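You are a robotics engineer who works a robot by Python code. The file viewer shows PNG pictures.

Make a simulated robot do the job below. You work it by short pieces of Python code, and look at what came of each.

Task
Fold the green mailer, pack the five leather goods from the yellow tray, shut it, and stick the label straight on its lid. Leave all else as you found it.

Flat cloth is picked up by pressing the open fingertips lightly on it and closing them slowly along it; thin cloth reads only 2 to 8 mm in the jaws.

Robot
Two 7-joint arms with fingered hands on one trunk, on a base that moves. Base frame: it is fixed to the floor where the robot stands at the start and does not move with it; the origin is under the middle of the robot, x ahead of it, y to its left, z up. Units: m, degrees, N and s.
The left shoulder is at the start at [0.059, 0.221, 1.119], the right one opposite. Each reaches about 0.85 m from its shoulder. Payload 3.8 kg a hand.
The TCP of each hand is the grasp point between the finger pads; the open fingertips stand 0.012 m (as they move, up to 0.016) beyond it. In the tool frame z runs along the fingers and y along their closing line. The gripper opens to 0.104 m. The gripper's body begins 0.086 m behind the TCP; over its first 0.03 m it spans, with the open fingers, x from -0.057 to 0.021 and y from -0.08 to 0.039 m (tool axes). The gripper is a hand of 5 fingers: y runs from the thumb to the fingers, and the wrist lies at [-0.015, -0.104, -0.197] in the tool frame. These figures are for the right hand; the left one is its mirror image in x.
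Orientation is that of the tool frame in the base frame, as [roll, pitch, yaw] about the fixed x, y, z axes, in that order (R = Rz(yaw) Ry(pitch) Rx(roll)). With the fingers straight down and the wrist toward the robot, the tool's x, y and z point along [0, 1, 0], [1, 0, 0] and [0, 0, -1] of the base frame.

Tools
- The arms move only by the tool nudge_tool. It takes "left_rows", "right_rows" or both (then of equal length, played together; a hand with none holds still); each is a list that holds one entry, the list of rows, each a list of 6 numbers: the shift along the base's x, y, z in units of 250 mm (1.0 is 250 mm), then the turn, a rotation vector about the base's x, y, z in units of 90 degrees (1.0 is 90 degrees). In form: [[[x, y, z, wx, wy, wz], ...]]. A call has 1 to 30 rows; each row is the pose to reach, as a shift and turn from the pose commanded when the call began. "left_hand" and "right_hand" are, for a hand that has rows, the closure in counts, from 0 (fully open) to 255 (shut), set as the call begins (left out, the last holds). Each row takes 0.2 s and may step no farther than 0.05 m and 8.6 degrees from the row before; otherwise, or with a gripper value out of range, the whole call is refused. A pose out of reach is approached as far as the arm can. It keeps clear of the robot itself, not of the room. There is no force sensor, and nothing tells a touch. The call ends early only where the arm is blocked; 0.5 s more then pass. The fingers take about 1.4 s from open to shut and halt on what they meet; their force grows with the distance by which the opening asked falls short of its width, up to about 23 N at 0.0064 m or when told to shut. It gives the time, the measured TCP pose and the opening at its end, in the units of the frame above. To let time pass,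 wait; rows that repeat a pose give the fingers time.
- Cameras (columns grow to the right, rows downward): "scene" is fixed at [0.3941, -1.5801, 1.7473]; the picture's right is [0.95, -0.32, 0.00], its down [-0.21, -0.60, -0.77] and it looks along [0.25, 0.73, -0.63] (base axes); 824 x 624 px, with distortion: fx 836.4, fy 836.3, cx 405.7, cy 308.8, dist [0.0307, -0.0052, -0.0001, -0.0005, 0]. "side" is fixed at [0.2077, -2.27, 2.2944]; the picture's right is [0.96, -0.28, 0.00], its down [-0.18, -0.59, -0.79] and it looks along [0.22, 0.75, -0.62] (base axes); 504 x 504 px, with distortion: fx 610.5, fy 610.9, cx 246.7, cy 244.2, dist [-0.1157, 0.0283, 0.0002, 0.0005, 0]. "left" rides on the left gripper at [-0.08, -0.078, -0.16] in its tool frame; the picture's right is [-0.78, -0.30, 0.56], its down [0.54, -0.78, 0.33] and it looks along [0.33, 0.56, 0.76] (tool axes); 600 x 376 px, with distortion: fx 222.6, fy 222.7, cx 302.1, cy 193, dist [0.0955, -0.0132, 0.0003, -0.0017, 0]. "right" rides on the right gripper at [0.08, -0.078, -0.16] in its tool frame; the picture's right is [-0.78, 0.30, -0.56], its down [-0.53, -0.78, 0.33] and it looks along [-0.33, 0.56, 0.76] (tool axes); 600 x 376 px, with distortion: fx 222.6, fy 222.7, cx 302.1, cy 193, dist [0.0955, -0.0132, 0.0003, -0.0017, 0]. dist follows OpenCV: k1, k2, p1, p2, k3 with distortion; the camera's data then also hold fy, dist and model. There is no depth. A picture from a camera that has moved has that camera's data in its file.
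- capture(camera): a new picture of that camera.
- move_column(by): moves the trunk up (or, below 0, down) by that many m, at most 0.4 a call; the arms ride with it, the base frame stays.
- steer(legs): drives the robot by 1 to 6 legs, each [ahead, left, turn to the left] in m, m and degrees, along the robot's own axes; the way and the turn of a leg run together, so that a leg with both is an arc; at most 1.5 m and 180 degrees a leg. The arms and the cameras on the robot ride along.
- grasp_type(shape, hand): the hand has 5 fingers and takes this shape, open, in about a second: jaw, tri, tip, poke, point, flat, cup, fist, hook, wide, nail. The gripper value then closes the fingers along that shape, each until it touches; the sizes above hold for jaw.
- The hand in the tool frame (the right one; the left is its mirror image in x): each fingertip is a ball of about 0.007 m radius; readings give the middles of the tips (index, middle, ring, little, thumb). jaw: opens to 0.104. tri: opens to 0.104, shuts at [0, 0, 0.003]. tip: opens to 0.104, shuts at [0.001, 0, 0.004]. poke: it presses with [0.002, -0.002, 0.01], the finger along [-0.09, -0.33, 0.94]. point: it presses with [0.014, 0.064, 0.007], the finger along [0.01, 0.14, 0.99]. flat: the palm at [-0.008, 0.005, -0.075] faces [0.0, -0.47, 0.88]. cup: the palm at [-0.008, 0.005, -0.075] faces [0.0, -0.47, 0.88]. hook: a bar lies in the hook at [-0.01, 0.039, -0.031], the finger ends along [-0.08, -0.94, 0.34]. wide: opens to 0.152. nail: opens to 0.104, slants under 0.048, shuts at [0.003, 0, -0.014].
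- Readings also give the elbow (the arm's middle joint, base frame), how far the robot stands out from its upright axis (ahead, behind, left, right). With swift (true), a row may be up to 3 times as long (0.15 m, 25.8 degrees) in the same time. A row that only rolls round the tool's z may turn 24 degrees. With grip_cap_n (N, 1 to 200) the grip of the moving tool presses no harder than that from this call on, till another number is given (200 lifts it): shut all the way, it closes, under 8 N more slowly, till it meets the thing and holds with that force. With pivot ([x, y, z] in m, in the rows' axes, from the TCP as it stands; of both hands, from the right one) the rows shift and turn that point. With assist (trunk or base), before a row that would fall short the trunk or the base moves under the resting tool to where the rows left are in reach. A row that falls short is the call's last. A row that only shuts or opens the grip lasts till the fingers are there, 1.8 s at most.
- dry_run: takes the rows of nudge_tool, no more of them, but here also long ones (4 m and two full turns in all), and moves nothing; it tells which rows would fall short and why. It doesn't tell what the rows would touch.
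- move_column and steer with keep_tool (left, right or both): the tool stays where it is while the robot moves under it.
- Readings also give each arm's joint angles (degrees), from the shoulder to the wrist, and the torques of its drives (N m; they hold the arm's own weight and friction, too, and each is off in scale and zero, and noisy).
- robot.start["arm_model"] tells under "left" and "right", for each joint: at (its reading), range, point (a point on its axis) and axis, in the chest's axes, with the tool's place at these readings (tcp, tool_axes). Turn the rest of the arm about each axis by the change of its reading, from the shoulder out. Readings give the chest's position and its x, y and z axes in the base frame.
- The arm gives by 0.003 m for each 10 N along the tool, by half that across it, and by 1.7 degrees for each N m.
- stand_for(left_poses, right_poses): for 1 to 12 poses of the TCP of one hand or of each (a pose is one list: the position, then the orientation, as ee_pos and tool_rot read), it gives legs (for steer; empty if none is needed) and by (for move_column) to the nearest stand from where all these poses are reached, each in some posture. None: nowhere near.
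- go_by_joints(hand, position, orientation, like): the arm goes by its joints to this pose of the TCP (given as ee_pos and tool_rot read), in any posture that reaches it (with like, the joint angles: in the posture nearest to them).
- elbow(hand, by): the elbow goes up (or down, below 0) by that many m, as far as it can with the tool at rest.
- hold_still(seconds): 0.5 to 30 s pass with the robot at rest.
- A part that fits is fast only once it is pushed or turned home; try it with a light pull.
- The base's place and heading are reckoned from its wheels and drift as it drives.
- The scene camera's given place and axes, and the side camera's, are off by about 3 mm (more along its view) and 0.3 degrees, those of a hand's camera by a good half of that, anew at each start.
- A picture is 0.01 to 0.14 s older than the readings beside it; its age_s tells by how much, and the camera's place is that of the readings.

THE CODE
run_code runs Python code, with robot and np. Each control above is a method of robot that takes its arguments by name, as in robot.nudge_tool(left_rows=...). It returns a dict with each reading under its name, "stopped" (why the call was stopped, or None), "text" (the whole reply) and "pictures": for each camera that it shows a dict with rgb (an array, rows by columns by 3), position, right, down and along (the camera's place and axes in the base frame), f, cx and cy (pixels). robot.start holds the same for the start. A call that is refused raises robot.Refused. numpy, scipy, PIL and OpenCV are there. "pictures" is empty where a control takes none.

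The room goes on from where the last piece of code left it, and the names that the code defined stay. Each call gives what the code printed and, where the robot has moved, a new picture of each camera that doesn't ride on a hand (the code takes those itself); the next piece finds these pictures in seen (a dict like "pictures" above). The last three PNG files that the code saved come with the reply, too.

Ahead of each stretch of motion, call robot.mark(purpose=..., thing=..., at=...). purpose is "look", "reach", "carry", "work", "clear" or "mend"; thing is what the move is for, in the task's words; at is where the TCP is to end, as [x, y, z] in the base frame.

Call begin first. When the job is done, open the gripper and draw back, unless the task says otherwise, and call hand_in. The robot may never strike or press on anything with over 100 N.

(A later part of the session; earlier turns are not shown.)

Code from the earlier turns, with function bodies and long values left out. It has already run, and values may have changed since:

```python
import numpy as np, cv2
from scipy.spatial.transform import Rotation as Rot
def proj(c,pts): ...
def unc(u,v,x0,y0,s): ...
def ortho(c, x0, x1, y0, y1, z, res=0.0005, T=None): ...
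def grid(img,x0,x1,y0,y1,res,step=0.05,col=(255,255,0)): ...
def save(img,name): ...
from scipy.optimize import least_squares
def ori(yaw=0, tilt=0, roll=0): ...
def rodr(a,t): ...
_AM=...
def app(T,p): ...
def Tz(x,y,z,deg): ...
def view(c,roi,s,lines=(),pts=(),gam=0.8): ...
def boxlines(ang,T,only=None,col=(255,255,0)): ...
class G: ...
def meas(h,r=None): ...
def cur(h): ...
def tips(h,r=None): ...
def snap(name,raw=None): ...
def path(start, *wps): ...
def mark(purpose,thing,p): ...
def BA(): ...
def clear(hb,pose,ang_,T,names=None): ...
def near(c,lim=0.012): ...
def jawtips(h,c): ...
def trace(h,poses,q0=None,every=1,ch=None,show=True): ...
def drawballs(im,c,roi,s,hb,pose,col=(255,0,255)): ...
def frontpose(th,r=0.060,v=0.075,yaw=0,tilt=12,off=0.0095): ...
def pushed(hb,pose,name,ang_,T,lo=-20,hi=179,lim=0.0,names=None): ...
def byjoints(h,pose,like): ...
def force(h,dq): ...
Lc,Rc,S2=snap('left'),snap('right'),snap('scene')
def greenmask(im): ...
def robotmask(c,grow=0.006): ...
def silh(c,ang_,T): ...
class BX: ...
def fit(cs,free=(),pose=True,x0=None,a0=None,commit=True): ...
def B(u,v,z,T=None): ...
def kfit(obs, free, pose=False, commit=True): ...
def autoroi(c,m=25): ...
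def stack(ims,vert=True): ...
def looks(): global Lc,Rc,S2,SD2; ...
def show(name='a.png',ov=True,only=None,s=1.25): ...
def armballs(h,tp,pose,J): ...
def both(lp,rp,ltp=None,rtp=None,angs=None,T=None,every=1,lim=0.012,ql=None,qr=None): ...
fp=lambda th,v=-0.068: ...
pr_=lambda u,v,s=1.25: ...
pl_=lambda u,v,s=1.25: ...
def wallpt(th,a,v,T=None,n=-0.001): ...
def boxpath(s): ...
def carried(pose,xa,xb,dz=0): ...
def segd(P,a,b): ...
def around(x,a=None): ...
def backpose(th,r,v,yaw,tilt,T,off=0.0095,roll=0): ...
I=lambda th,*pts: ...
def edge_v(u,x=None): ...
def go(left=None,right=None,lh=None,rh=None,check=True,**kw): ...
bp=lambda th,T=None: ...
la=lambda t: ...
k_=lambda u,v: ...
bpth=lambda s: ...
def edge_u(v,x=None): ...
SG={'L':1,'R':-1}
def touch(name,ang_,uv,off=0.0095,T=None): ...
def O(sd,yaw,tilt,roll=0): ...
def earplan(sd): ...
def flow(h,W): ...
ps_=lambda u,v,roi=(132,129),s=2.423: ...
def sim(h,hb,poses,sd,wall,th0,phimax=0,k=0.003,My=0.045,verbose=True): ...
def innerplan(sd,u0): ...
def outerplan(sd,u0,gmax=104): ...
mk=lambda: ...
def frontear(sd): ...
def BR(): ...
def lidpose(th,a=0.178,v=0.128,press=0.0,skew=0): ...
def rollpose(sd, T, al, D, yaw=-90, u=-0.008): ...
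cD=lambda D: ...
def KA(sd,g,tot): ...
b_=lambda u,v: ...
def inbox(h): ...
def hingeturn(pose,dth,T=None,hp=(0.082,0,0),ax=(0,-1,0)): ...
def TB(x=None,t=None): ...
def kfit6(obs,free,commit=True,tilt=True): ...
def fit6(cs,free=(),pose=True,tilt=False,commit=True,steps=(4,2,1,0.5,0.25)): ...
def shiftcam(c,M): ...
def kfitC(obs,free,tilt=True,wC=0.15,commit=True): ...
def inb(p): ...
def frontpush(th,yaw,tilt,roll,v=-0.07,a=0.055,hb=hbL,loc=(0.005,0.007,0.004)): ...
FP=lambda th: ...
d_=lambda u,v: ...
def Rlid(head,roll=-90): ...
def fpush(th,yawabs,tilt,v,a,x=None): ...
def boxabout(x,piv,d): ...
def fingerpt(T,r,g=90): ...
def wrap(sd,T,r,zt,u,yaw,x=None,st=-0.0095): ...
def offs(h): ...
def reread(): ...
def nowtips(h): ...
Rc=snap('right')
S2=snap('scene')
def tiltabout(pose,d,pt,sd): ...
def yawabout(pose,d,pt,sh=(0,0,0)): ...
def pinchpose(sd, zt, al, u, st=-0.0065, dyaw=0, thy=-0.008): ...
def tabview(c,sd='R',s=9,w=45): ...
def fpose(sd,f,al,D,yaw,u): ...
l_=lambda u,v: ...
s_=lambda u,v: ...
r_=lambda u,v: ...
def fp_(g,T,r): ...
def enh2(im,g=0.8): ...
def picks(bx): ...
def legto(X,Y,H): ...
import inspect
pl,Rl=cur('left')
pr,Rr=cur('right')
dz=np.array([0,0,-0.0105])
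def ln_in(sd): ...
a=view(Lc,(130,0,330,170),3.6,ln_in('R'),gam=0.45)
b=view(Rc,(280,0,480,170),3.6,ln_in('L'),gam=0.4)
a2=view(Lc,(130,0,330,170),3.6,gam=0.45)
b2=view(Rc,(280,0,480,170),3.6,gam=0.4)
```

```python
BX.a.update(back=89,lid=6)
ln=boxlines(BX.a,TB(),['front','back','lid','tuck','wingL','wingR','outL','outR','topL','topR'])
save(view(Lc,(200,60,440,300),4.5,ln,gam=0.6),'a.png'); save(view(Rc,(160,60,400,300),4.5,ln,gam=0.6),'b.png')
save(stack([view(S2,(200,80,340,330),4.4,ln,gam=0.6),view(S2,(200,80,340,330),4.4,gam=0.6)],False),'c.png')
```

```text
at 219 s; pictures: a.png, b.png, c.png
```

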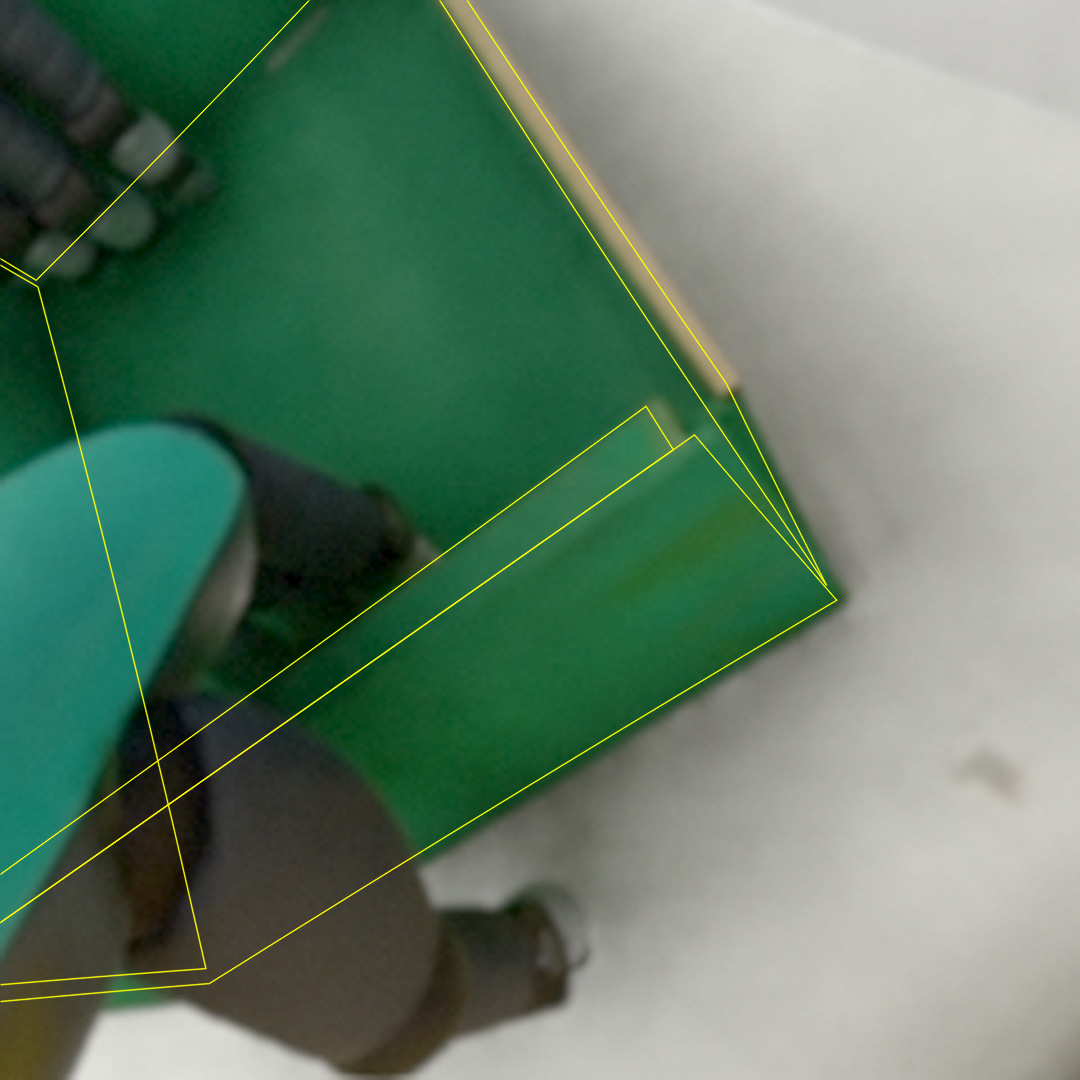

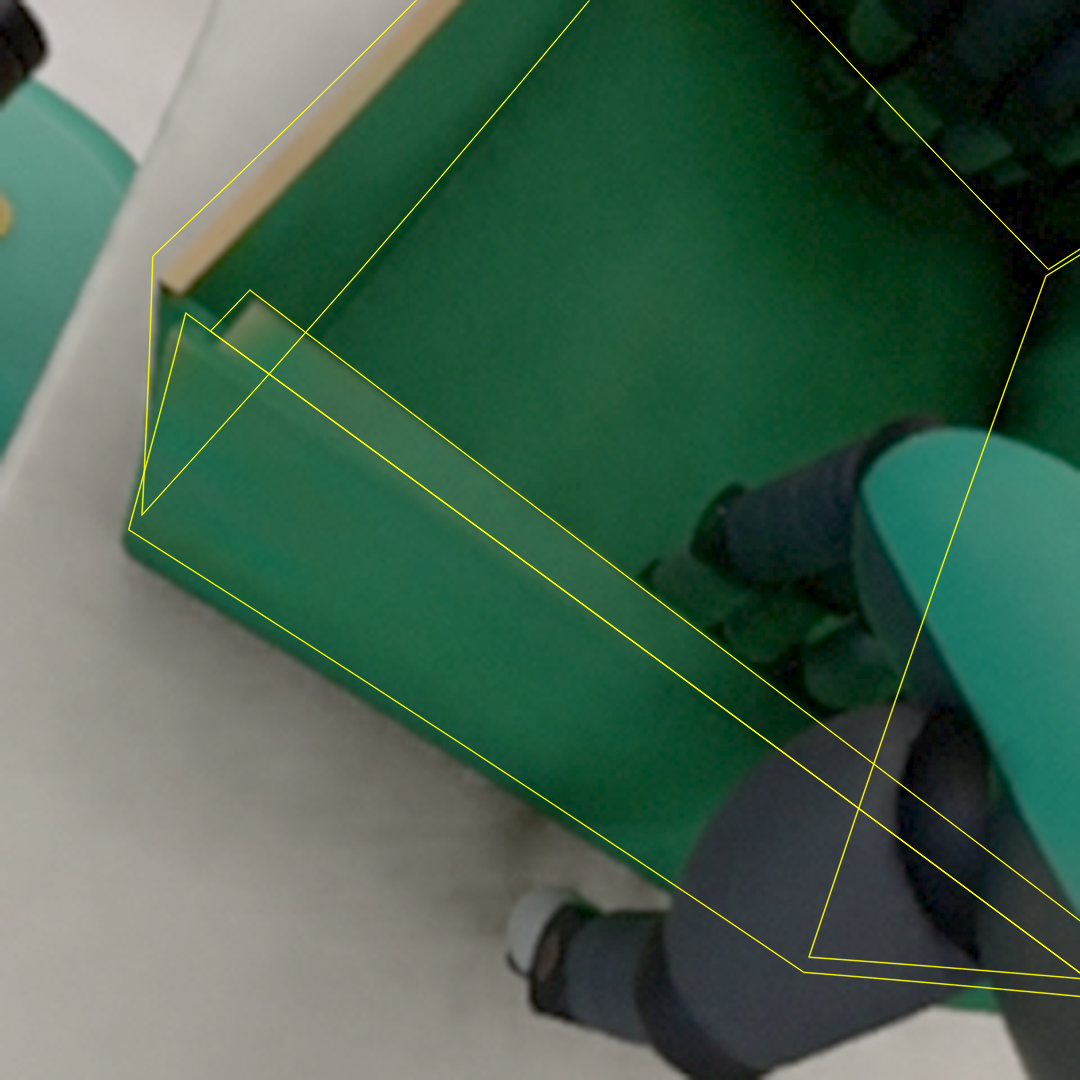

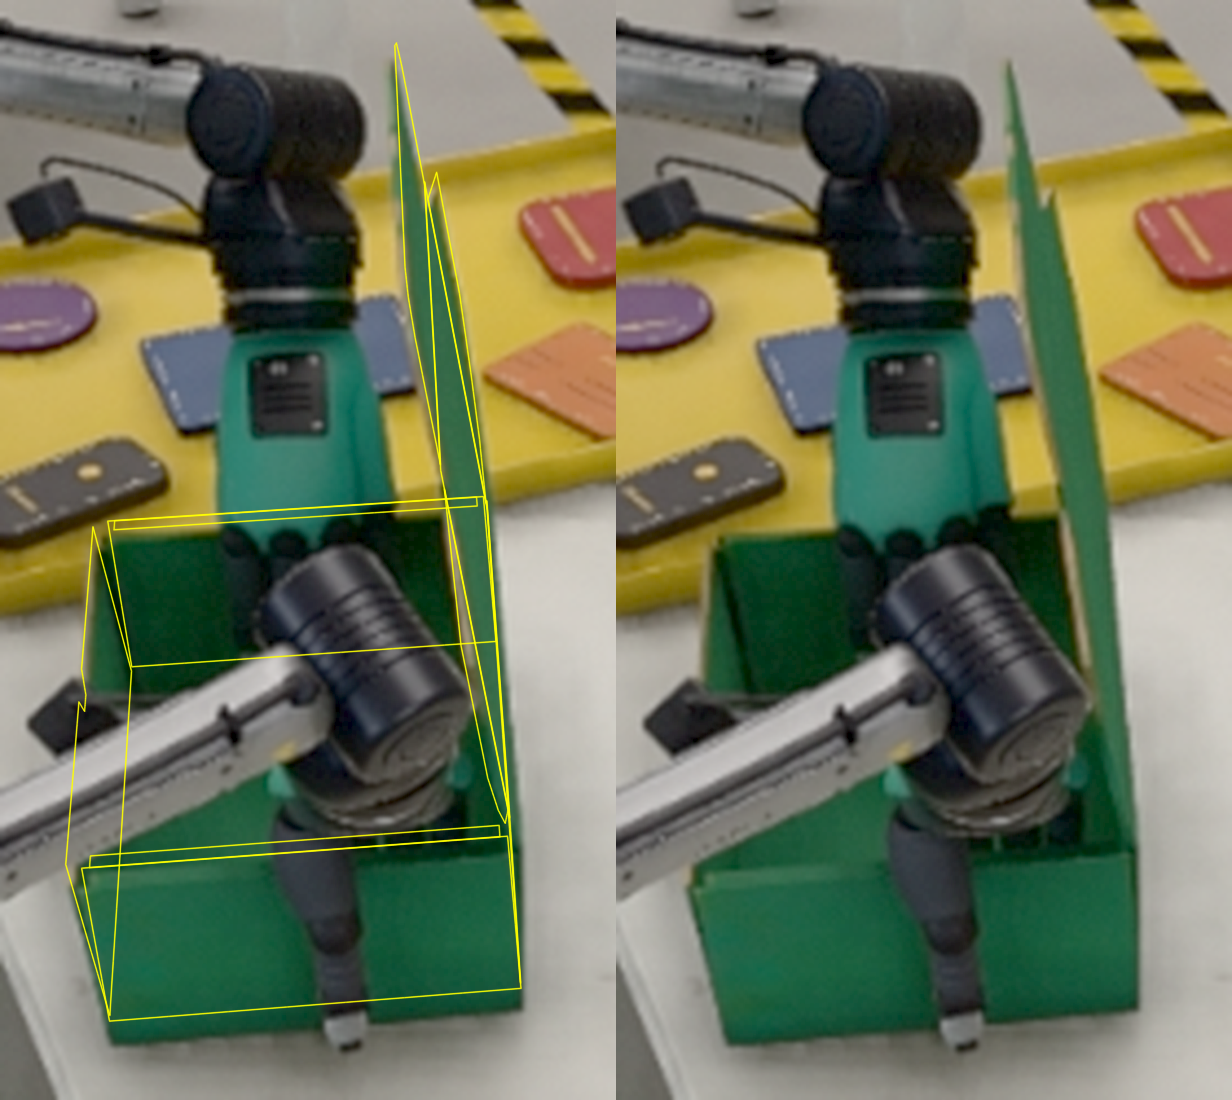

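```python
l_=lambda x,y:np.array(unc(x,y,200,60,4.5)); r_=lambda x,y:np.array(unc(x,y,160,60,4.5)); s_=lambda x,y:np.array(unc(x,y,200,80,4.4))
obs=[(Lc,'base',(-.083,.128),l_(846,598)),(Lc,'front',(-.159,.1225),l_(728,389)),(Lc,'topL',(-.079,.2105),l_(655,402)),
(Rc,'base',(-.083,-.128),r_(124,545)),(Rc,'front',(-.159,-.1225),r_(170,287)),(Rc,'topR',(-.079,-.2105),r_(252,303)),
(S2,'base',(-.082,-.128),s_(110,1042)),(S2,'base',(.082,-.128),s_(522,1006)),(S2,'outR',(-.082,-.203),s_(86,885)),(S2,'outR',(.082,-.203),s_(516,853)),(S2,'outL',(-.082,.203),s_(108,537)),
(S2,'tuck',(.388,.097),s_(392,60)),(S2,'wingL',(.288,.183),s_(437,192))]
C_old=G.C.copy()
kfitC(obs,['front','lid','wingL'],tilt=False,wC=0.02)
looks(); fit6([S2],['lid','wingL','wingR','tuck'],pose=False); show(only=['front','back','lid','tuck','wingL','wingR','outL','outR','topL','topR'])
print(G.C, inbox('left')[0], inbox('right')[0])
```

```text
box [  0.5696  -0.3156 -11.9349] tilt [0. 0. 0.] {'front': 86.9, 'back': 89.0, 'lid': 6.9, 'ebL': 89.0, 'efL': 89.0, 'topL': 90.0, 'outL': 90.0, 'ebR': 90.0, 'efR': 90.0, 'topR': 90.0, 'outR': 90.0, 'inR': 90.0, 'inL': 90.0, 'wingL': -1.4} dC [ -1.51 -11.23  -0.49] 
res [1.3 2.8 2.7 0.6 2.  2.1 0.6 1.3 0.6 0.8 0.9 0.9 1.9]
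base corners z [0. 0. 0. 0.]
box [  0.5696  -0.3156 -11.9349] tilt [0. 0. 0.] {'front': 86.9, 'back': 89.0, 'lid': 6.7, 'ebL': 89.0, 'efL': 89.0, 'topL': 90.0, 'outL': 90.0, 'ebR': 90.0, 'efR': 90.0, 'topR': 90.0, 'outR': 90.0, 'inR': 90.0, 'inL': 90.0, 'wingL': -0.2, 'wingR': -6.4, 'tuck': 0.4}
scene roi (191, 67, 344, 340) scale 3.200
[[ 1.      0.0011  0.     -0.0053]
 [-0.0011  1.      0.      0.0035]
 [ 0.      0.      1.      0.    ]
 [ 0.      0.      0.      1.    ]] [-0.0092  0.126   0.0177] [ 0.0123 -0.1225  0.0165]
at 219 s; pictures: a.png
```

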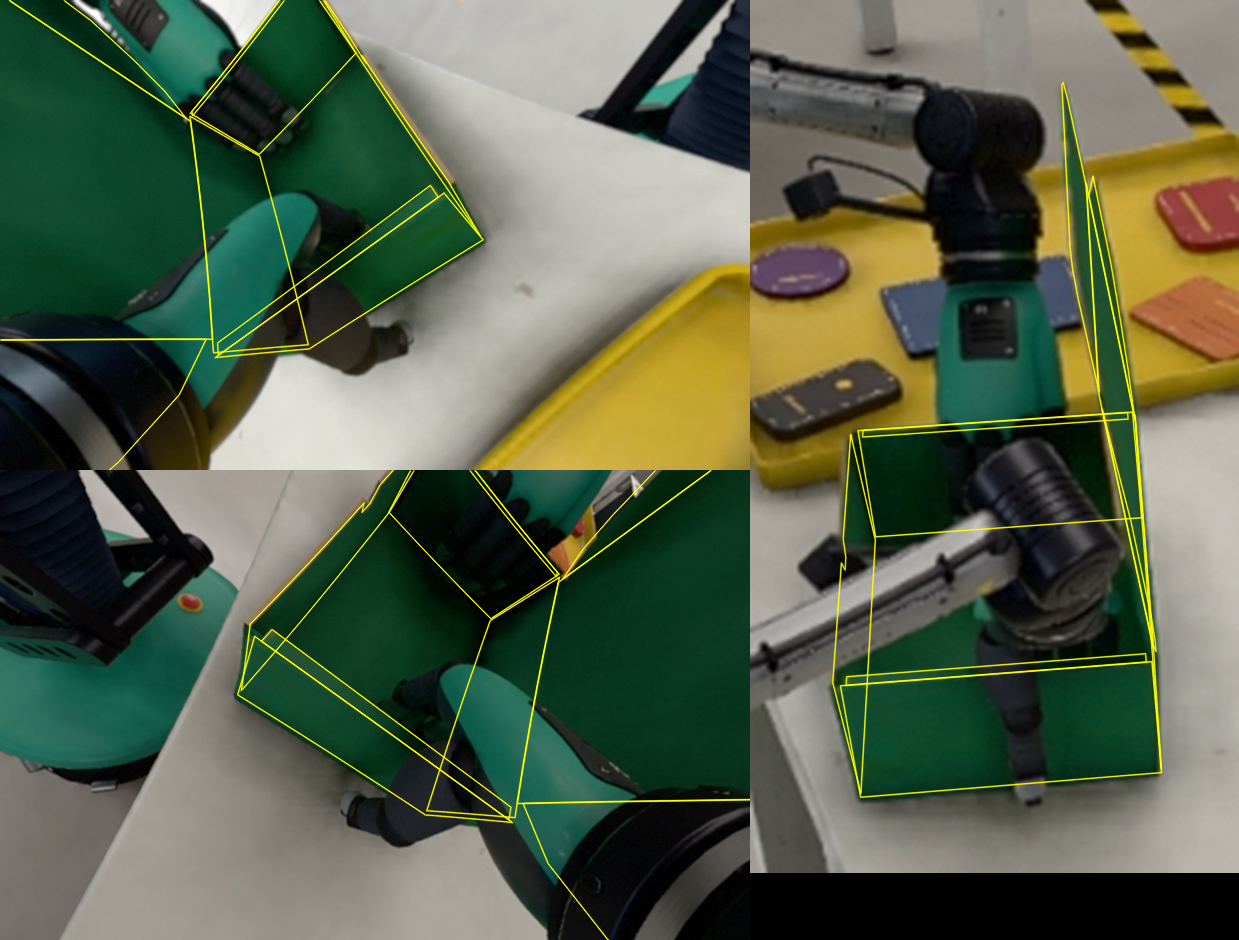

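```python
print(_AM['left']['rng'].T, G.r['trunk travel left (down, up)'])
pl,Rl=cur('left'); pr,Rr=cur('right')
Rb=ori(-88.5,0)
LP=path((pl,Rl),(B(-0.022,0.127,0.06),O('L',-90,0),0.03),(B(-0.032,0.13,0.108),O('L',-90,0),0.035),(B(-0.036,0.20,0.115),O('L',-88,0),0.045),(np.array([0.615,0.055,0.885]),Rb,0.045),(np.array([0.615,0.070,0.855]),Rb,0.03))
RP=path((pr,Rr),(B(-0.012,-0.124,0.05),O('R',-90,0),0.025),(B(-0.032,-0.127,0.108),O('R',-90,0),0.03),(B(-0.04,-0.20,0.125),O('R',-80,5),0.04))
print(len(LP),len(RP))
Q=both(LP,RP,ltp=lambda i:jawtips('left',max(0,165-37*(i+1))),lim=0.03)
```

```text
[[ -66.  -23. -147.    2. -164. -115. -172.]
 [ 170.  147.  147.  144.  164.  115.  172.]] [-0.301, 0.155]
10 6
0   L[inL:idx3 15 efL:idx3 22 topL:lit2 23 ebL:lit3 24 outL:th3 25] R[inR:mid3 11 outR:th3 14 lid:palm 15 wingR:palm 16 ebR:mid3 18 topR:th1 18 efR:th3 19 base:idx3 20 table:idx3 22 back:lit1 29]
1   L[inL:mid3 22 topL:idx3 25 efL:idx3 29] R[inR:ring3 11 outR:th3 14 topR:lit3 16 ebR:ring3 17 efR:mid3 18 lid:palm 27 wingR:palm 27]
2   L[] R[inR:mid3 10 topR:ring3 12 outR:th3 16 efR:mid3 18 ebR:ring3 22]
3   L[topL:mid3 22 inL:mid3 24 outL:mid3 26 efL:idx3 29] R[topR:mid3 22 inR:mid3 23 outR:mid3 29 efR:idx3 30]
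4   L[] R[topR:idx3 27 outR:idx3 29]
5   L[] R[]
6   L[] R[]
7   L[] R[]
8   L[] R[]
9   L[] R[]
end q [ 24  65 -32  93 102 -70 -76] [-16  67  11 119 101 -67 -58]
at 219 s; pictures: none, as the robot has not moved
```

```python
mark('reach','blue leather wallet',[0.615,0.070,0.812])
go(left=LP,right=RP,lh=0)
looks()
GOODS={'blue':((0.640,0.070),(0.135,0.097),1.5,0.810),'orange':((0.78,0.0),(0.068,0.098),27,0.807),'red':((0.823,0.147),(0.076,0.092),0,0.813),'black':((0.513,-0.018),(0.096,0.053),17,0.815),'purple':((0.522,0.162),(0.07,0.07),0,0.808)}
def gl(n):
    c,s,y,z=GOODS[n]; k=np.array([[1,1],[1,-1],[-1,-1],[-1,1],[1,1]])*np.array(s)/2
    if n=='purple': t=np.linspace(0,2*np.pi,17); k=np.c_[np.cos(t),np.sin(t)]*s[0]/2
    return (app(Tz(c[0],c[1],z,y),np.c_[k,np.zeros(len(k))]),(0,255,255))
save(view(Lc,(0,0,600,376),2.4,[gl(n) for n in GOODS]),'a.png')
print(G.r['left_fingertips'])
```

```text
left t 221.2 p [0.6154 0.0691 0.8555] off mm [ 0.4 -0.9  0.5] deg 0.4 gap 0.0984 q [ 18  60 -21  94  96 -76 -74]
  right t 221.2 p [ 0.4872 -0.5059  0.927 ] off mm [-1.8 -2.9 -0. ] deg 0.3 gap 0.0362 q [-14  60  13 119  97 -74 -58]
[[-0.0066, 0.0587, 0.0033], [0.0108, 0.0588, 0.0032], [0.0278, 0.0589, 0.001], [0.044, 0.056, -0.0177], [0.0007, -0.0588, 0.002]]
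at 221 s; pictures: scene, side, a.png
```

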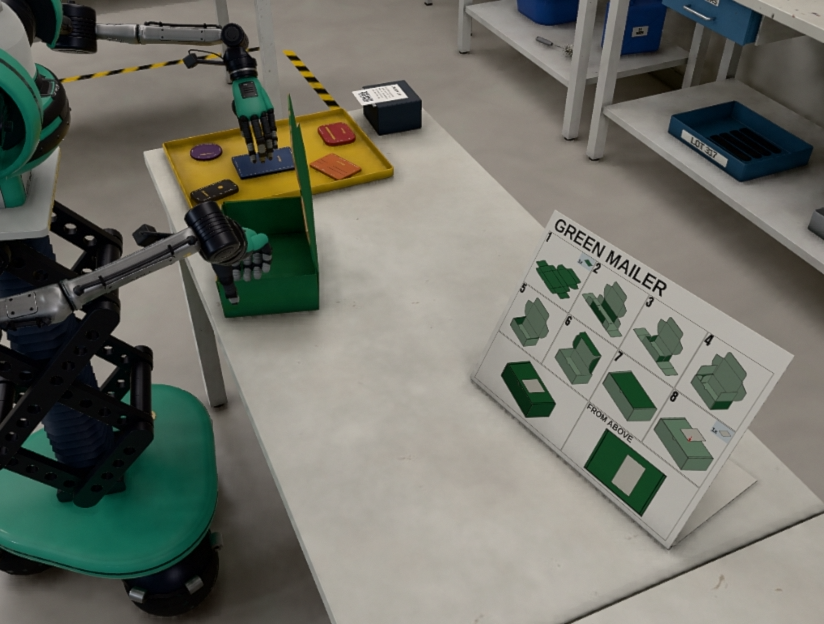

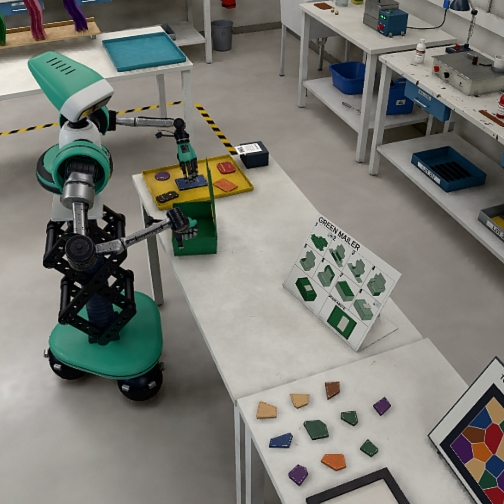

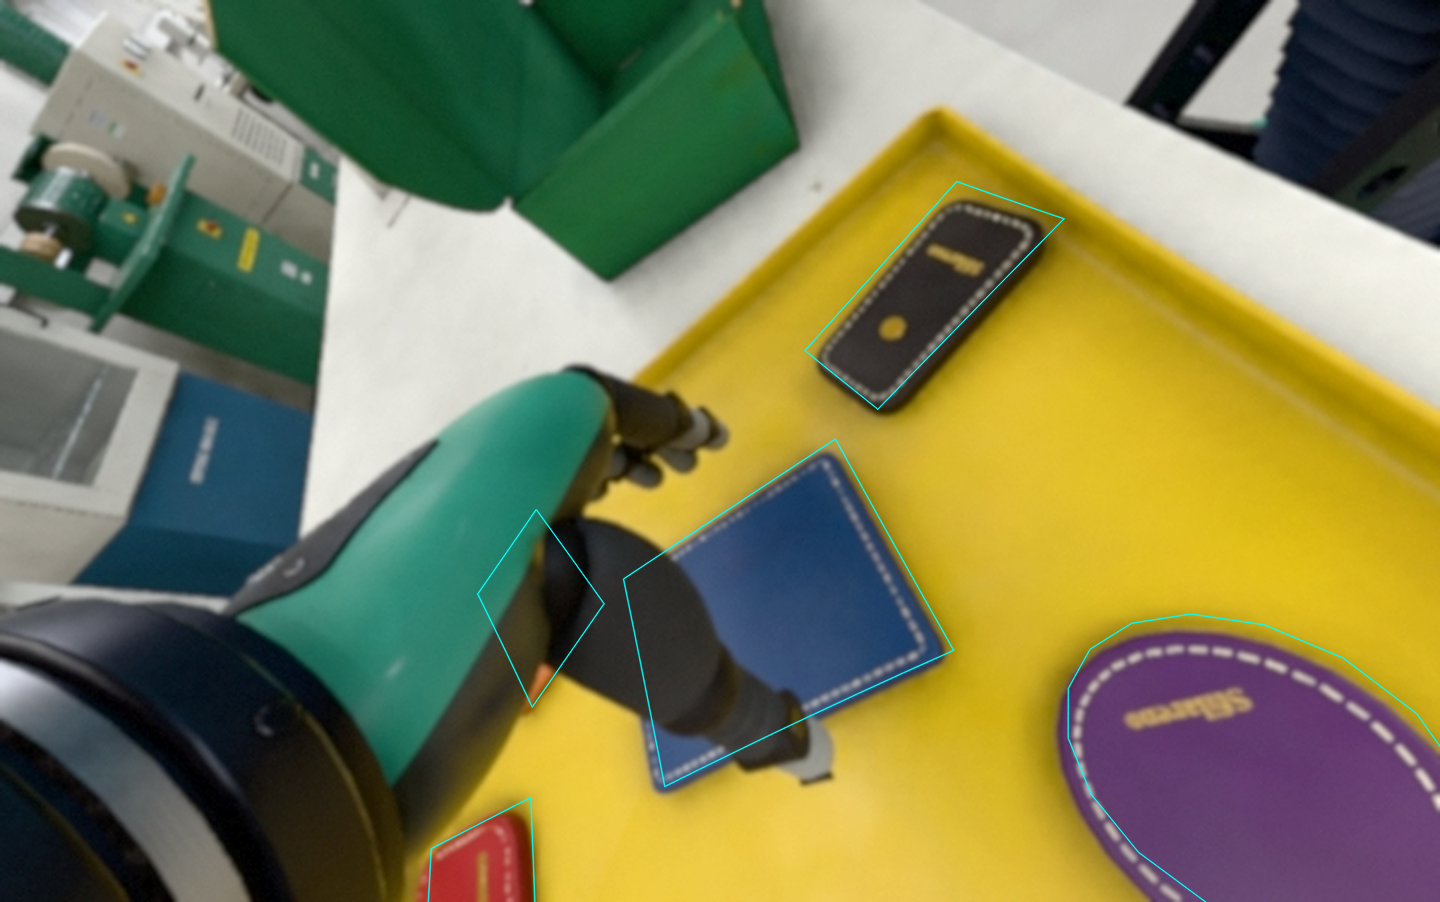

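```python
def og(c,x0,x1,y0,y1,z,res=0.0003,step=0.02): return grid(enh2(ortho(c,x0,x1,y0,y1,z,res),0.7),x0,x1,y0,y1,res,step,(0,255,255))
a=og(Lc,0.44,0.74,-0.07,0.22,0.810); b=og(S2,0.44,0.74,-0.07,0.22,0.810)
save(stack([a,b],False),'a.png')
tp=tips('left'); print(np.round(tp,4))
save(view(Lc,(230,150,380,340),5,[],tp,gam=0.6),'b.png')
```

```text
[[0.61   0.0103 0.852 ]
 [0.6274 0.0106 0.8521]
 [0.6444 0.0109 0.8544]
 [0.6605 0.014  0.8732]
 [0.6148 0.1279 0.8537]]
at 221 s; pictures: a.png, b.png
```

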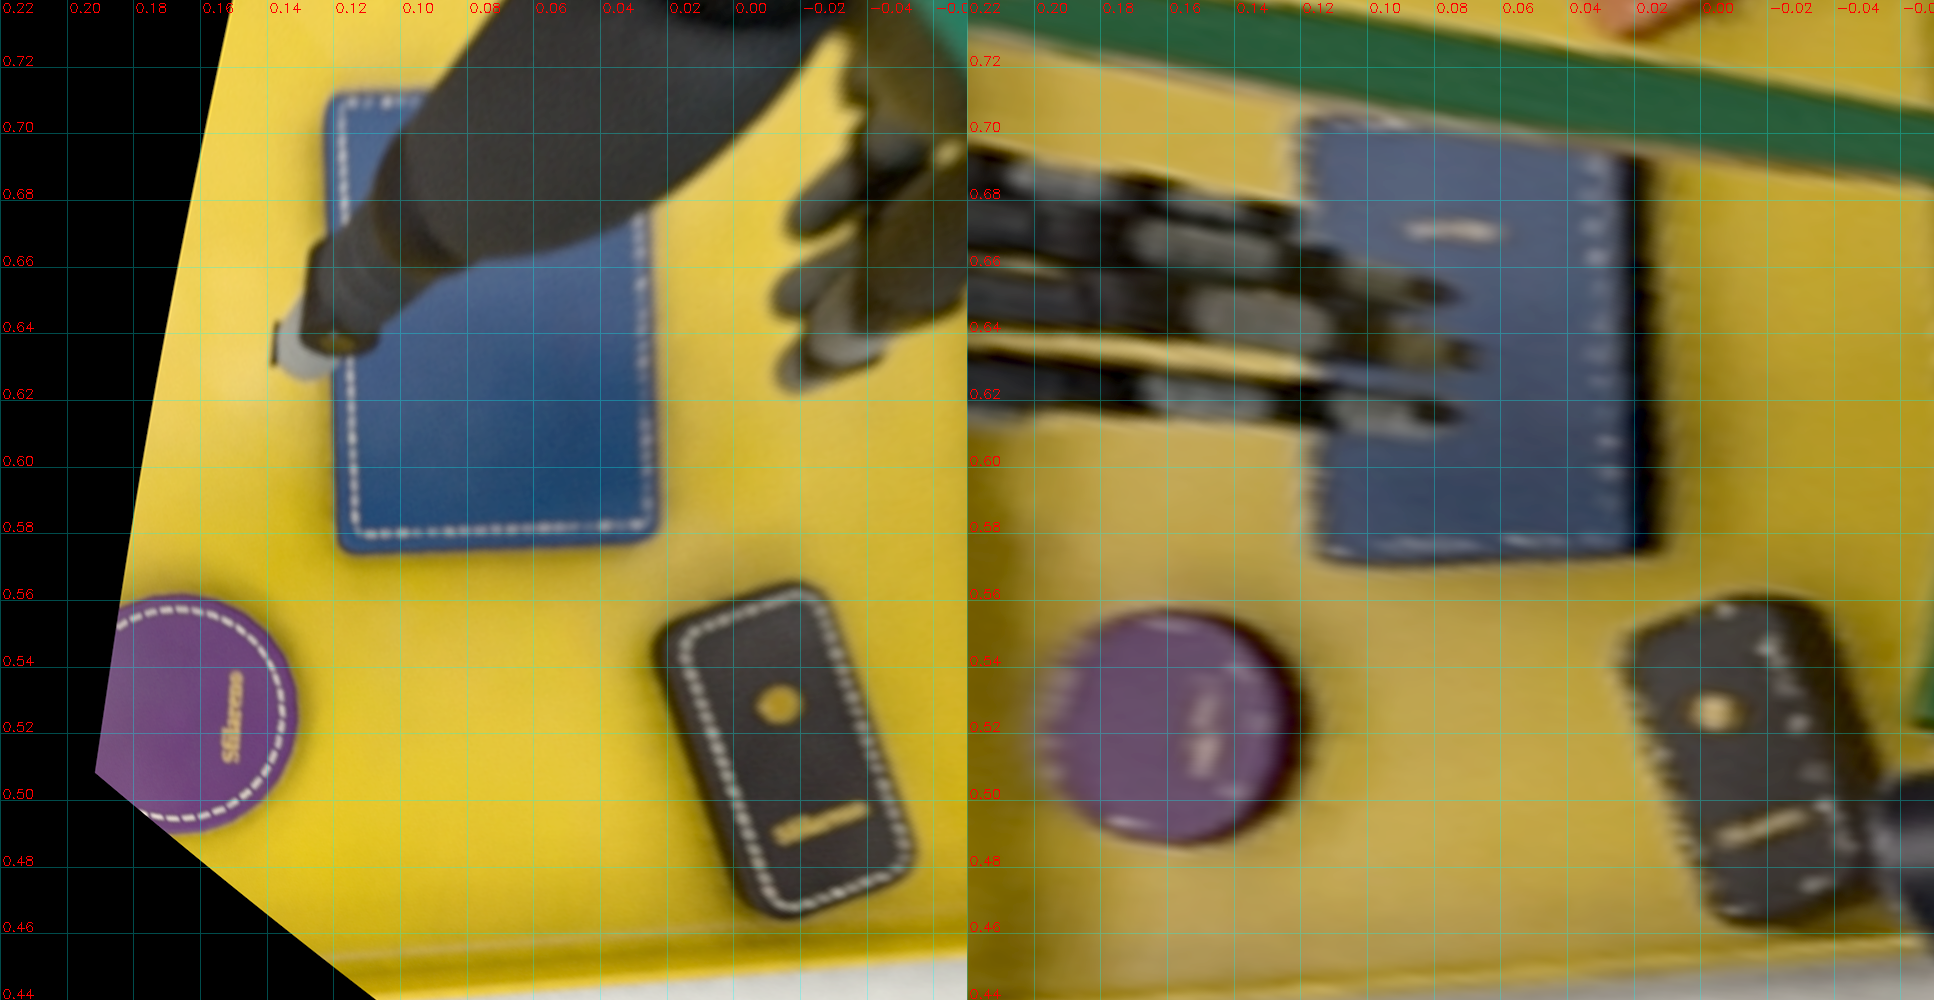

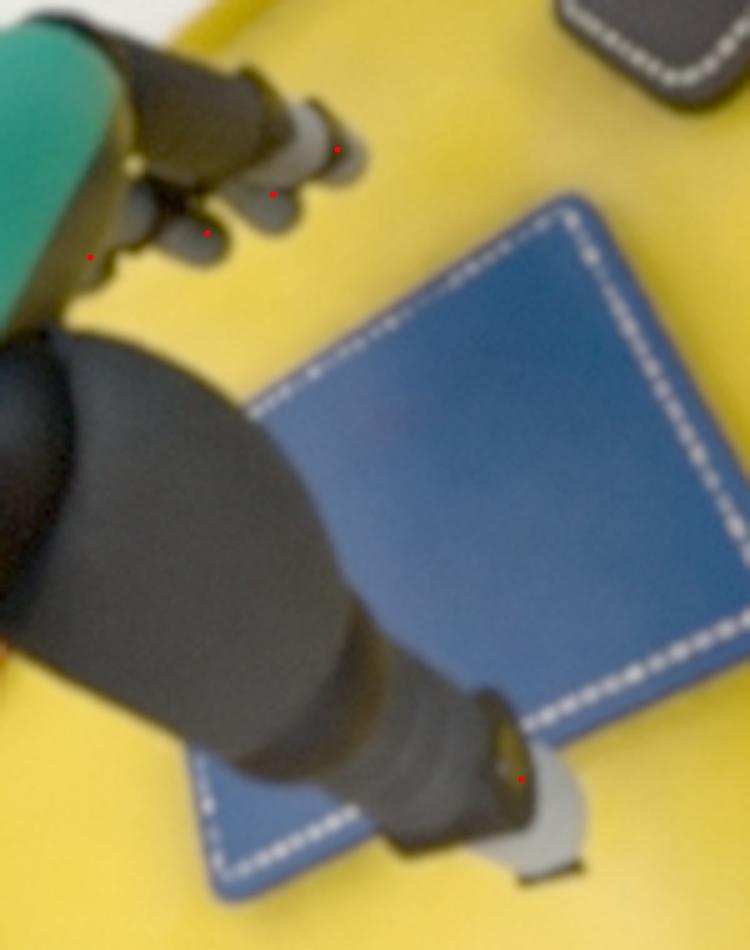

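```python
c0=B(0,0,0); M=Tz(c0[0],c0[1],0,0.5)@Tz(-c0[0],-c0[1],0,0); G.C=M@G.C; BX.x[2]+=0.3
print(cur('left')[0])
Rb=ori(-88.2,0); P=np.array([0.613,0.0712,0.8128])
go(left=path(cur('left'),(P+[0,0,0.016],Rb,0.02),(P,Rb,0.008)))
t0=np.array(G.r['left_joint torques'])
Lc=snap('left'); a=view(Lc,(230,150,420,360),4,gam=0.6)
print(G.r['left_fingertips'])
save(a,'a.png')
```

```text
[0.6116 0.0704 0.855 ]
  left t 222.3 p [0.6108 0.071  0.8156] off mm [-2.2 -0.2  2.8] deg 0.3 gap 0.0983 q [ 17  56 -23  89  94 -73 -79]
[[-0.0066, 0.0587, 0.0033], [0.0108, 0.0588, 0.0032], [0.0278, 0.0589, 0.001], [0.044, 0.056, -0.0177], [0.0007, -0.0588, 0.002]]
at 222 s; pictures: scene, side, a.png
```

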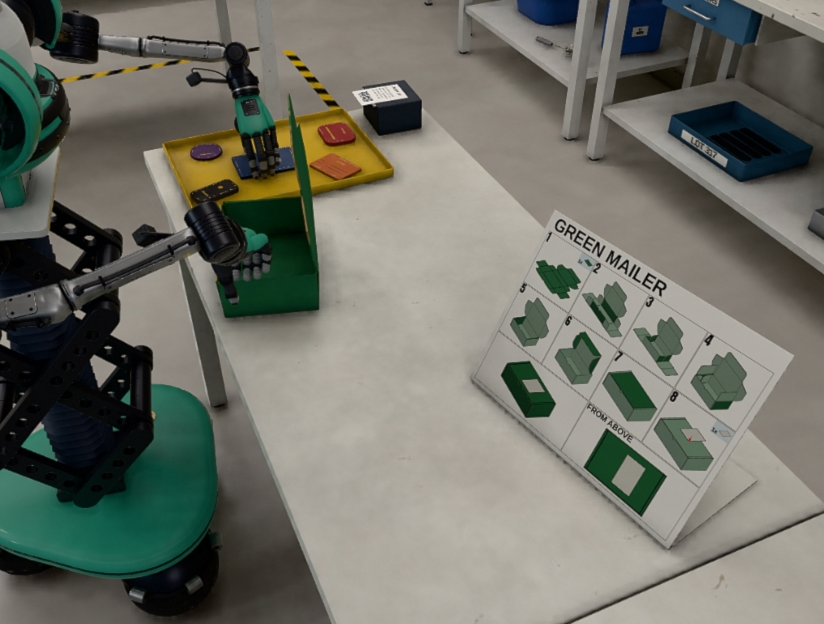

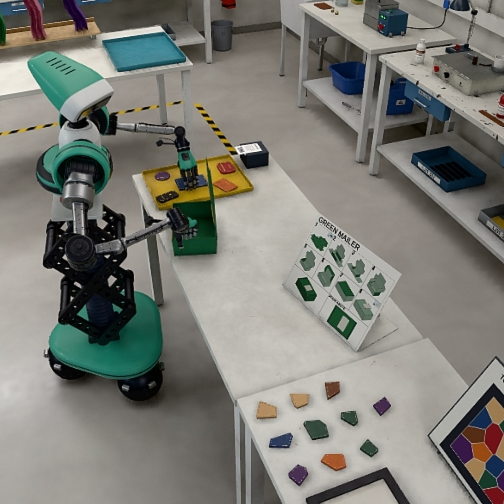

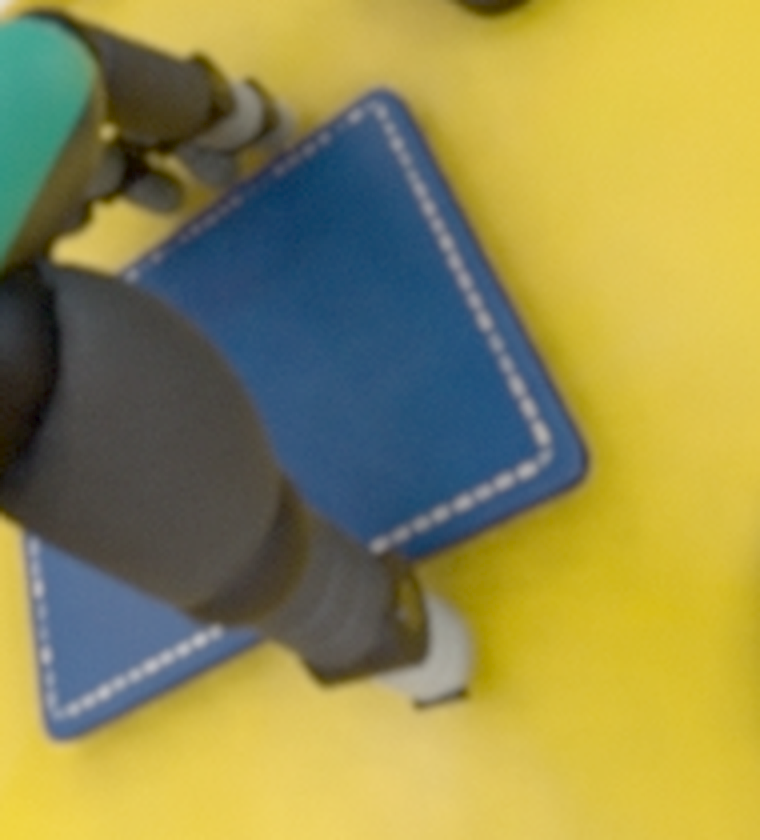

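```python
P2=P+[0.001,0,-0.0025]
go(left=[(P2,Rb)]*1)
print(G.r['left_fingertips'],np.round(np.array(G.r['left_joint torques'])-t0,2))
go(left=[(P2,Rb)]*2,lh=255,grip_cap_n=16)
print(G.r['left_fingertips'],np.round(np.array(G.r['left_joint torques'])-t0,2))
Lc=snap('left'); save(view(Lc,(230,150,420,360),4,gam=0.6),'a.png')
```

```text
left t 222.9 p [0.6128 0.0696 0.8149] off mm [-1.2 -1.6  4.6] deg 0.5 gap 0.0978 q [ 18  56 -23  88  94 -74 -80]
[[-0.0066, 0.0587, 0.0033], [0.0108, 0.0581, 0.0023], [0.0278, 0.0589, 0.001], [0.044, 0.056, -0.0177], [0.0007, -0.0588, 0.002]] [-0.53 -0.06 -0.86 -0.2  -0.4   0.16 -0.04]
  left t 224.1 p [0.6123 0.0685 0.8133] off mm [-1.7 -2.7  3. ] deg 0.5 gap 0.0926 q [ 18  56 -23  88  94 -74 -80]
[[-0.0062, 0.0561, 0.004], [0.0111, 0.0547, 0.0031], [0.0283, 0.0564, 0.0004], [0.0431, 0.0502, -0.0156], [0.0, -0.0539, 0.0027]] [-0.29  1.23 -0.54 -0.87 -0.66 -0.25 -0.05]
at 224 s; pictures: scene, side, a.png
```

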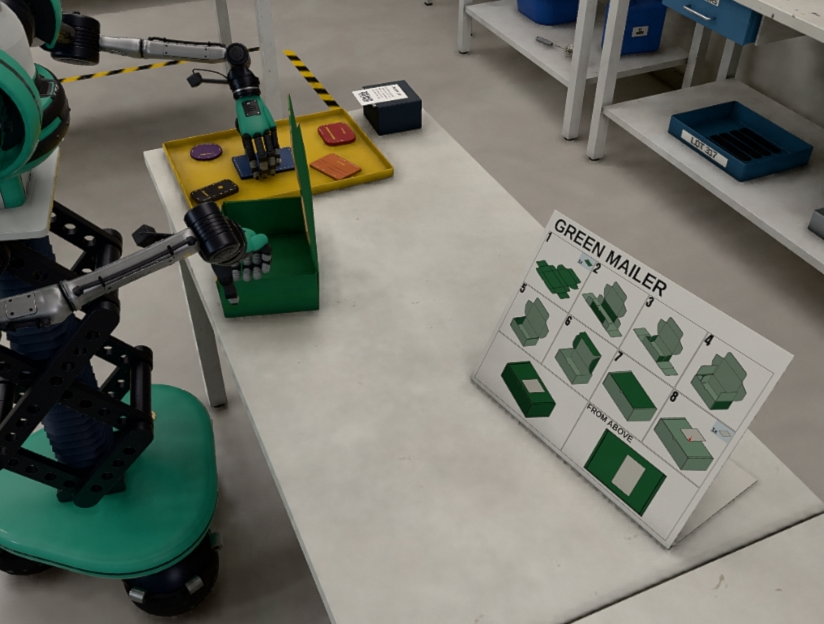

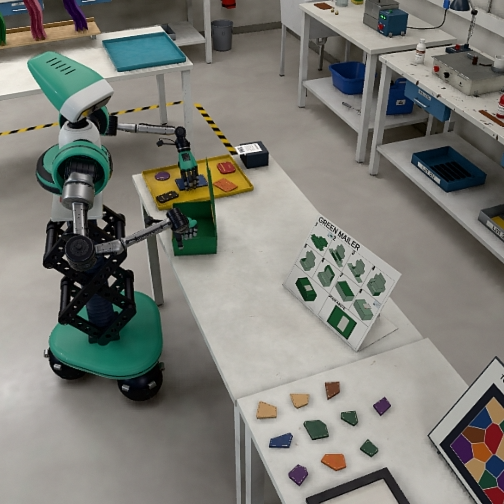

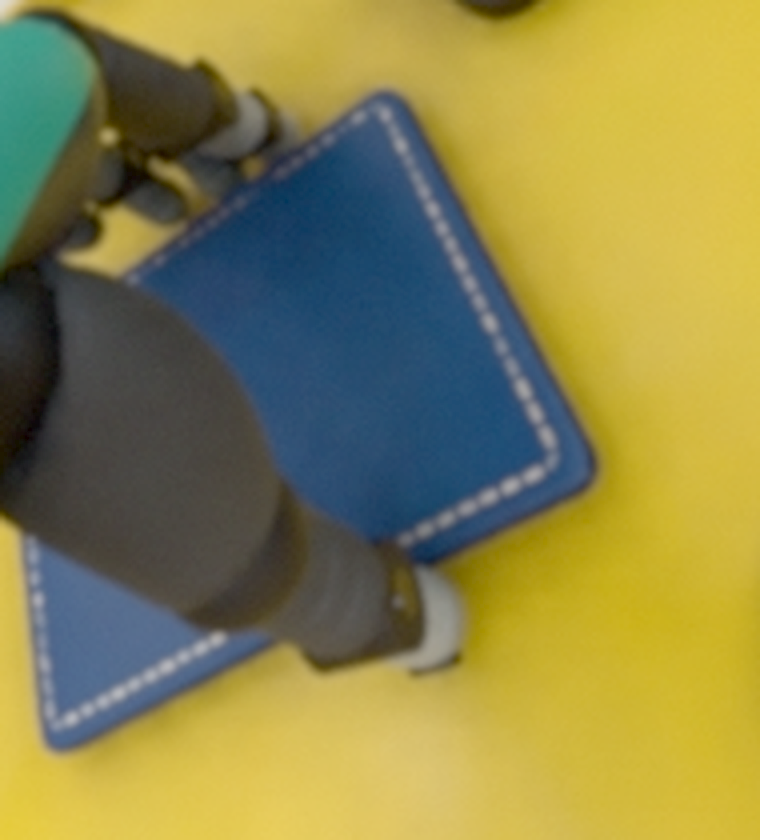

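```python
mark('carry','blue leather wallet',B(-0.024,-0.03,0.011))
go(left=path(cur('left'),(P2+[0,0,0.012],Rb,0.005),(P2+[0,-0.003,0.035],Rb,0.012)))
print(G.r['left_fingertips'])
Lc=snap('left'); save(view(Lc,(230,150,420,360),4,gam=0.6),'a.png')
```

```text
left t 225.6 p [0.612  0.069  0.8468] off mm [-2.   0.8  1.5] deg 0.3 gap 0.0912 q [ 18  58 -22  92  95 -76 -75]
[[-0.0061, 0.0551, 0.0042], [0.0111, 0.0543, 0.004], [0.0265, 0.0535, 0.0007], [0.0422, 0.0487, -0.0146], [0.0, -0.0512, 0.003]]
at 226 s; pictures: scene, side, a.png
```

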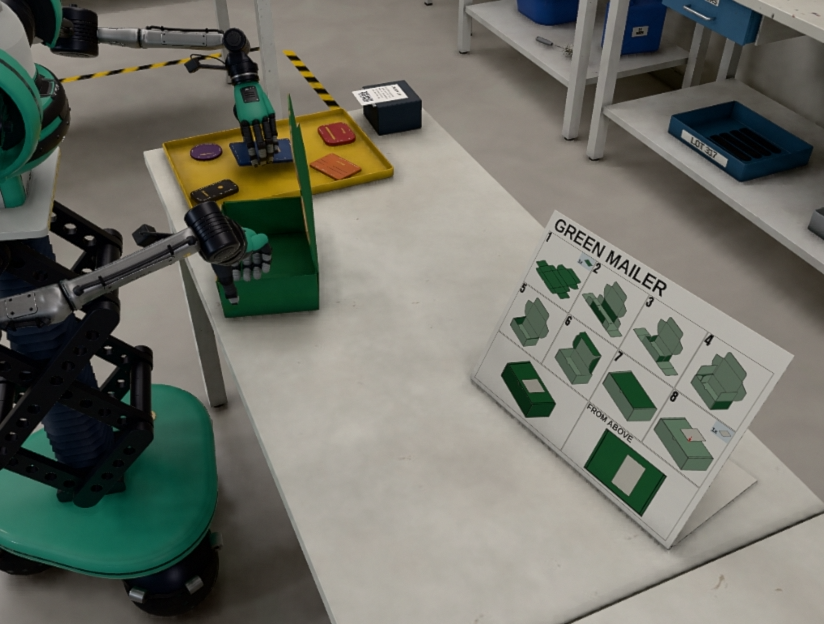

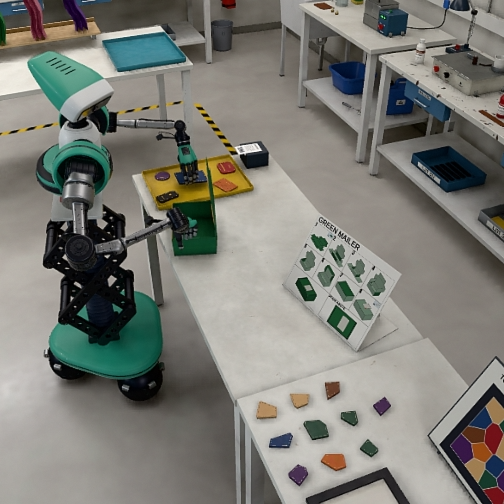

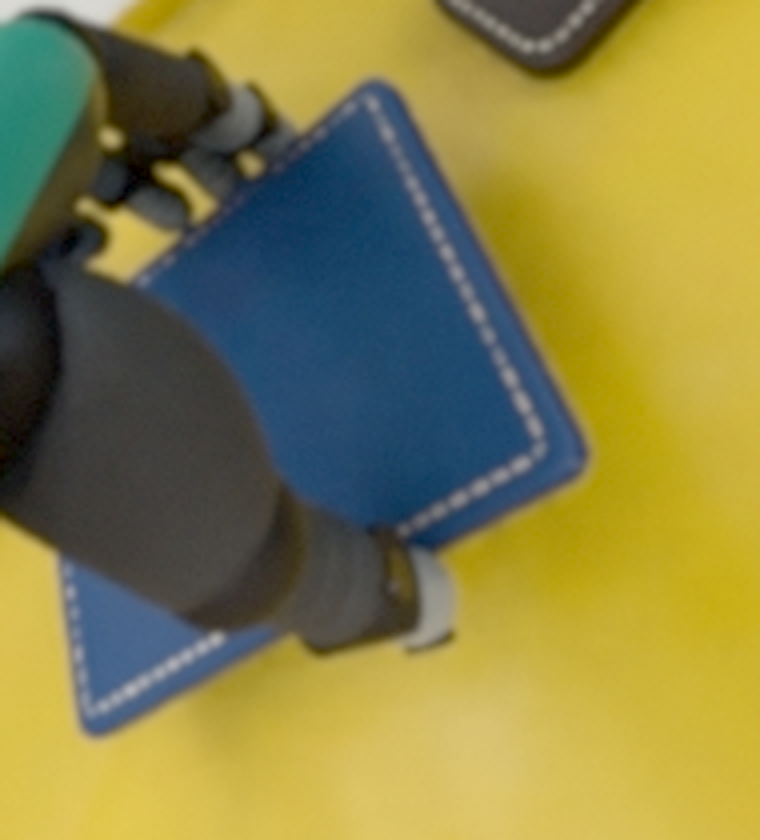

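```python
def itempose(c,h,obs,x0):
    p,Rm=meas(h)
    def f(z):
        Ri=Rot.from_rotvec(z[3:]).as_matrix(); return np.concatenate([proj(c,p+Rm@(z[:3]+Ri@np.array(q)))[0]-px for q,px in obs]+[(z[:3]-x0)*[100,300,200],z[3:]*2])
    s=least_squares(f,np.r_[x0,0,0,0]); print(np.round(s.x[:3],4),np.round(np.degrees(s.x[3:]),1),np.round(s.fun,1)); return s.x
l_=lambda x,y:np.array(unc(x,y,230,150,4))
# stitch corners: near-right, near-left, far-left
ip=itempose(Lc,'left',[((-0.0628,0.044,0),l_(368,96)),((-0.0628,-0.044,0),l_(546,451)),((0.0628,-0.044,0),l_(86,716))],np.array([0.028,0,0.004]))
Lc2=snap('left'); print(np.abs(cv2.GaussianBlur(Lc2['rgb'],(5,5),0).astype(int)-cv2.GaussianBlur(Lc['rgb'],(5,5),0))[150:360,230:420].max())
Ri=Rot.from_rotvec(ip[3:]).as_matrix()
item=np.array([ip[:3]+Ri@[x,y,z] for x in np.linspace(-.0675,.0675,7) for y in np.linspace(-.0485,.0485,5) for z in (0,0.007)])
def itemclear(item,poses,lim=0.025):
    for i,ps in enumerate(poses): print(i,near(clear((np.c_[item,np.zeros(len(item))],np.array(['it']*len(item))),ps,BX.a,TB()),lim),end=' | ')
    print()
Rp=O('L',-90,0); Rp2=rodr(BR()@[0,1,0],np.radians(-6))@Rp
LP=path(cur('left'),(B(-0.042,0.29,0.115),O('L',-85,0),0.04),(B(-0.042,0.20,0.125),Rp2,0.045),(B(-0.04,0.0,0.12),Rp2,0.045),(B(-0.03,-0.028,0.098),Rp2,0.03),(B(-0.025,-0.03,0.07),Rp2,0.025),(B(-0.024,-0.03,0.03),Rp2,0.025))
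Q=both(LP,None,lim=0.025); itemclear(item,LP)
```

```text
[0.0286 0.0002 0.0071] [ 1.2 -4.6 -1.4] [ 0.  -0.2 -0.   0.  -0.1  0.1  0.1  0.   0.6  0.  -0.2 -0. ]
4
0   L[] R[]
1   L[] R[]
2   L[] R[]
3   L[] R[]
4   L[] R[]
5   L[] R[]
6   L[] R[]
7   L[] R[]
8   L[] R[]
9   L[] R[]
10   L[] R[]
11   L[inR:mid3 23 topR:mid2 24] R[]
12   L[inR:mid2 17 topR:mid2 19] R[]
13   L[inR:mid1 14 topR:mid1 17 base:idx3 18 table:idx3 20 efR:mid1 20 outR:mid1 23] R[]
end q [ 45  18 -67  94  62 -61 -38] [-14  63  11 119  98 -71 -57]
0  | 1  | 2  | 3  | 4 wingL:it 23 | 5 wingL:it 23 lid:it 23 | 6 lid:it 22 wingL:it 23 | 7 lid:it 22 wingL:it 24 | 8 lid:it 22 | 9 lid:it 20 | 10 lid:it 14 front:it 20 back:it 21 | 11 back:it 12 lid:it 12 front:it 20 | 12 back:it 9 front:it 20 | 13 back:it 8 base:it 16 table:it 18 front:it 20 |
at 226 s; pictures: none, as the robot has not moved
```

```python
Rp2=rodr(BR()@[0,1,0],np.radians(-4.6))@O('L',-91.4,0)
LP=path(cur('left'),(B(-0.046,0.29,0.112),O('L',-85,0),0.04),(B(-0.048,0.20,0.122),Rp2,0.045),(B(-0.046,0.01,0.118),Rp2,0.045),(B(-0.034,-0.022,0.098),Rp2,0.03),(B(-0.029,-0.024,0.07),Rp2,0.025),(B(-0.028,-0.024,0.028),Rp2,0.022),(B(-0.028,-0.024,0.0115),Rp2,0.009))
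itemclear(item,LP)
go(left=LP)
print(G.r['left_fingertips'], inbox('left')[0])
looks(); show(ov=False)
```

```text
0  | 1  | 2  | 3  | 4  | 5  | 6  | 7  | 8  | 9 front:it 22 | 10 front:it 15 lid:it 19 back:it 21 | 11 back:it 16 front:it 17 lid:it 18 | 12 back:it 15 front:it 17 | 13 back:it 14 front:it 16 base:it 17 table:it 19 | 14 base:it 7 table:it 9 back:it 14 front:it 16 | 15 base:it 0 table:it 1 back:it 13 front:it 16 | 
  left t 229.2 p [ 0.5348 -0.3362  0.8148] off mm [-2.5 -2.7  1.3] deg 0.4 gap 0.0905 q [ 36  14 -58  92  57 -67 -45]
[[-0.0061, 0.0551, 0.0042], [0.0111, 0.0543, 0.004], [0.0279, 0.0519, 0.0003], [0.0422, 0.0487, -0.0146], [-0.0004, -0.0515, 0.0033]] [-0.0299 -0.0272  0.0128]
scene roi (191, 67, 344, 340) scale 3.200
at 229 s; pictures: scene, side, a.png
```

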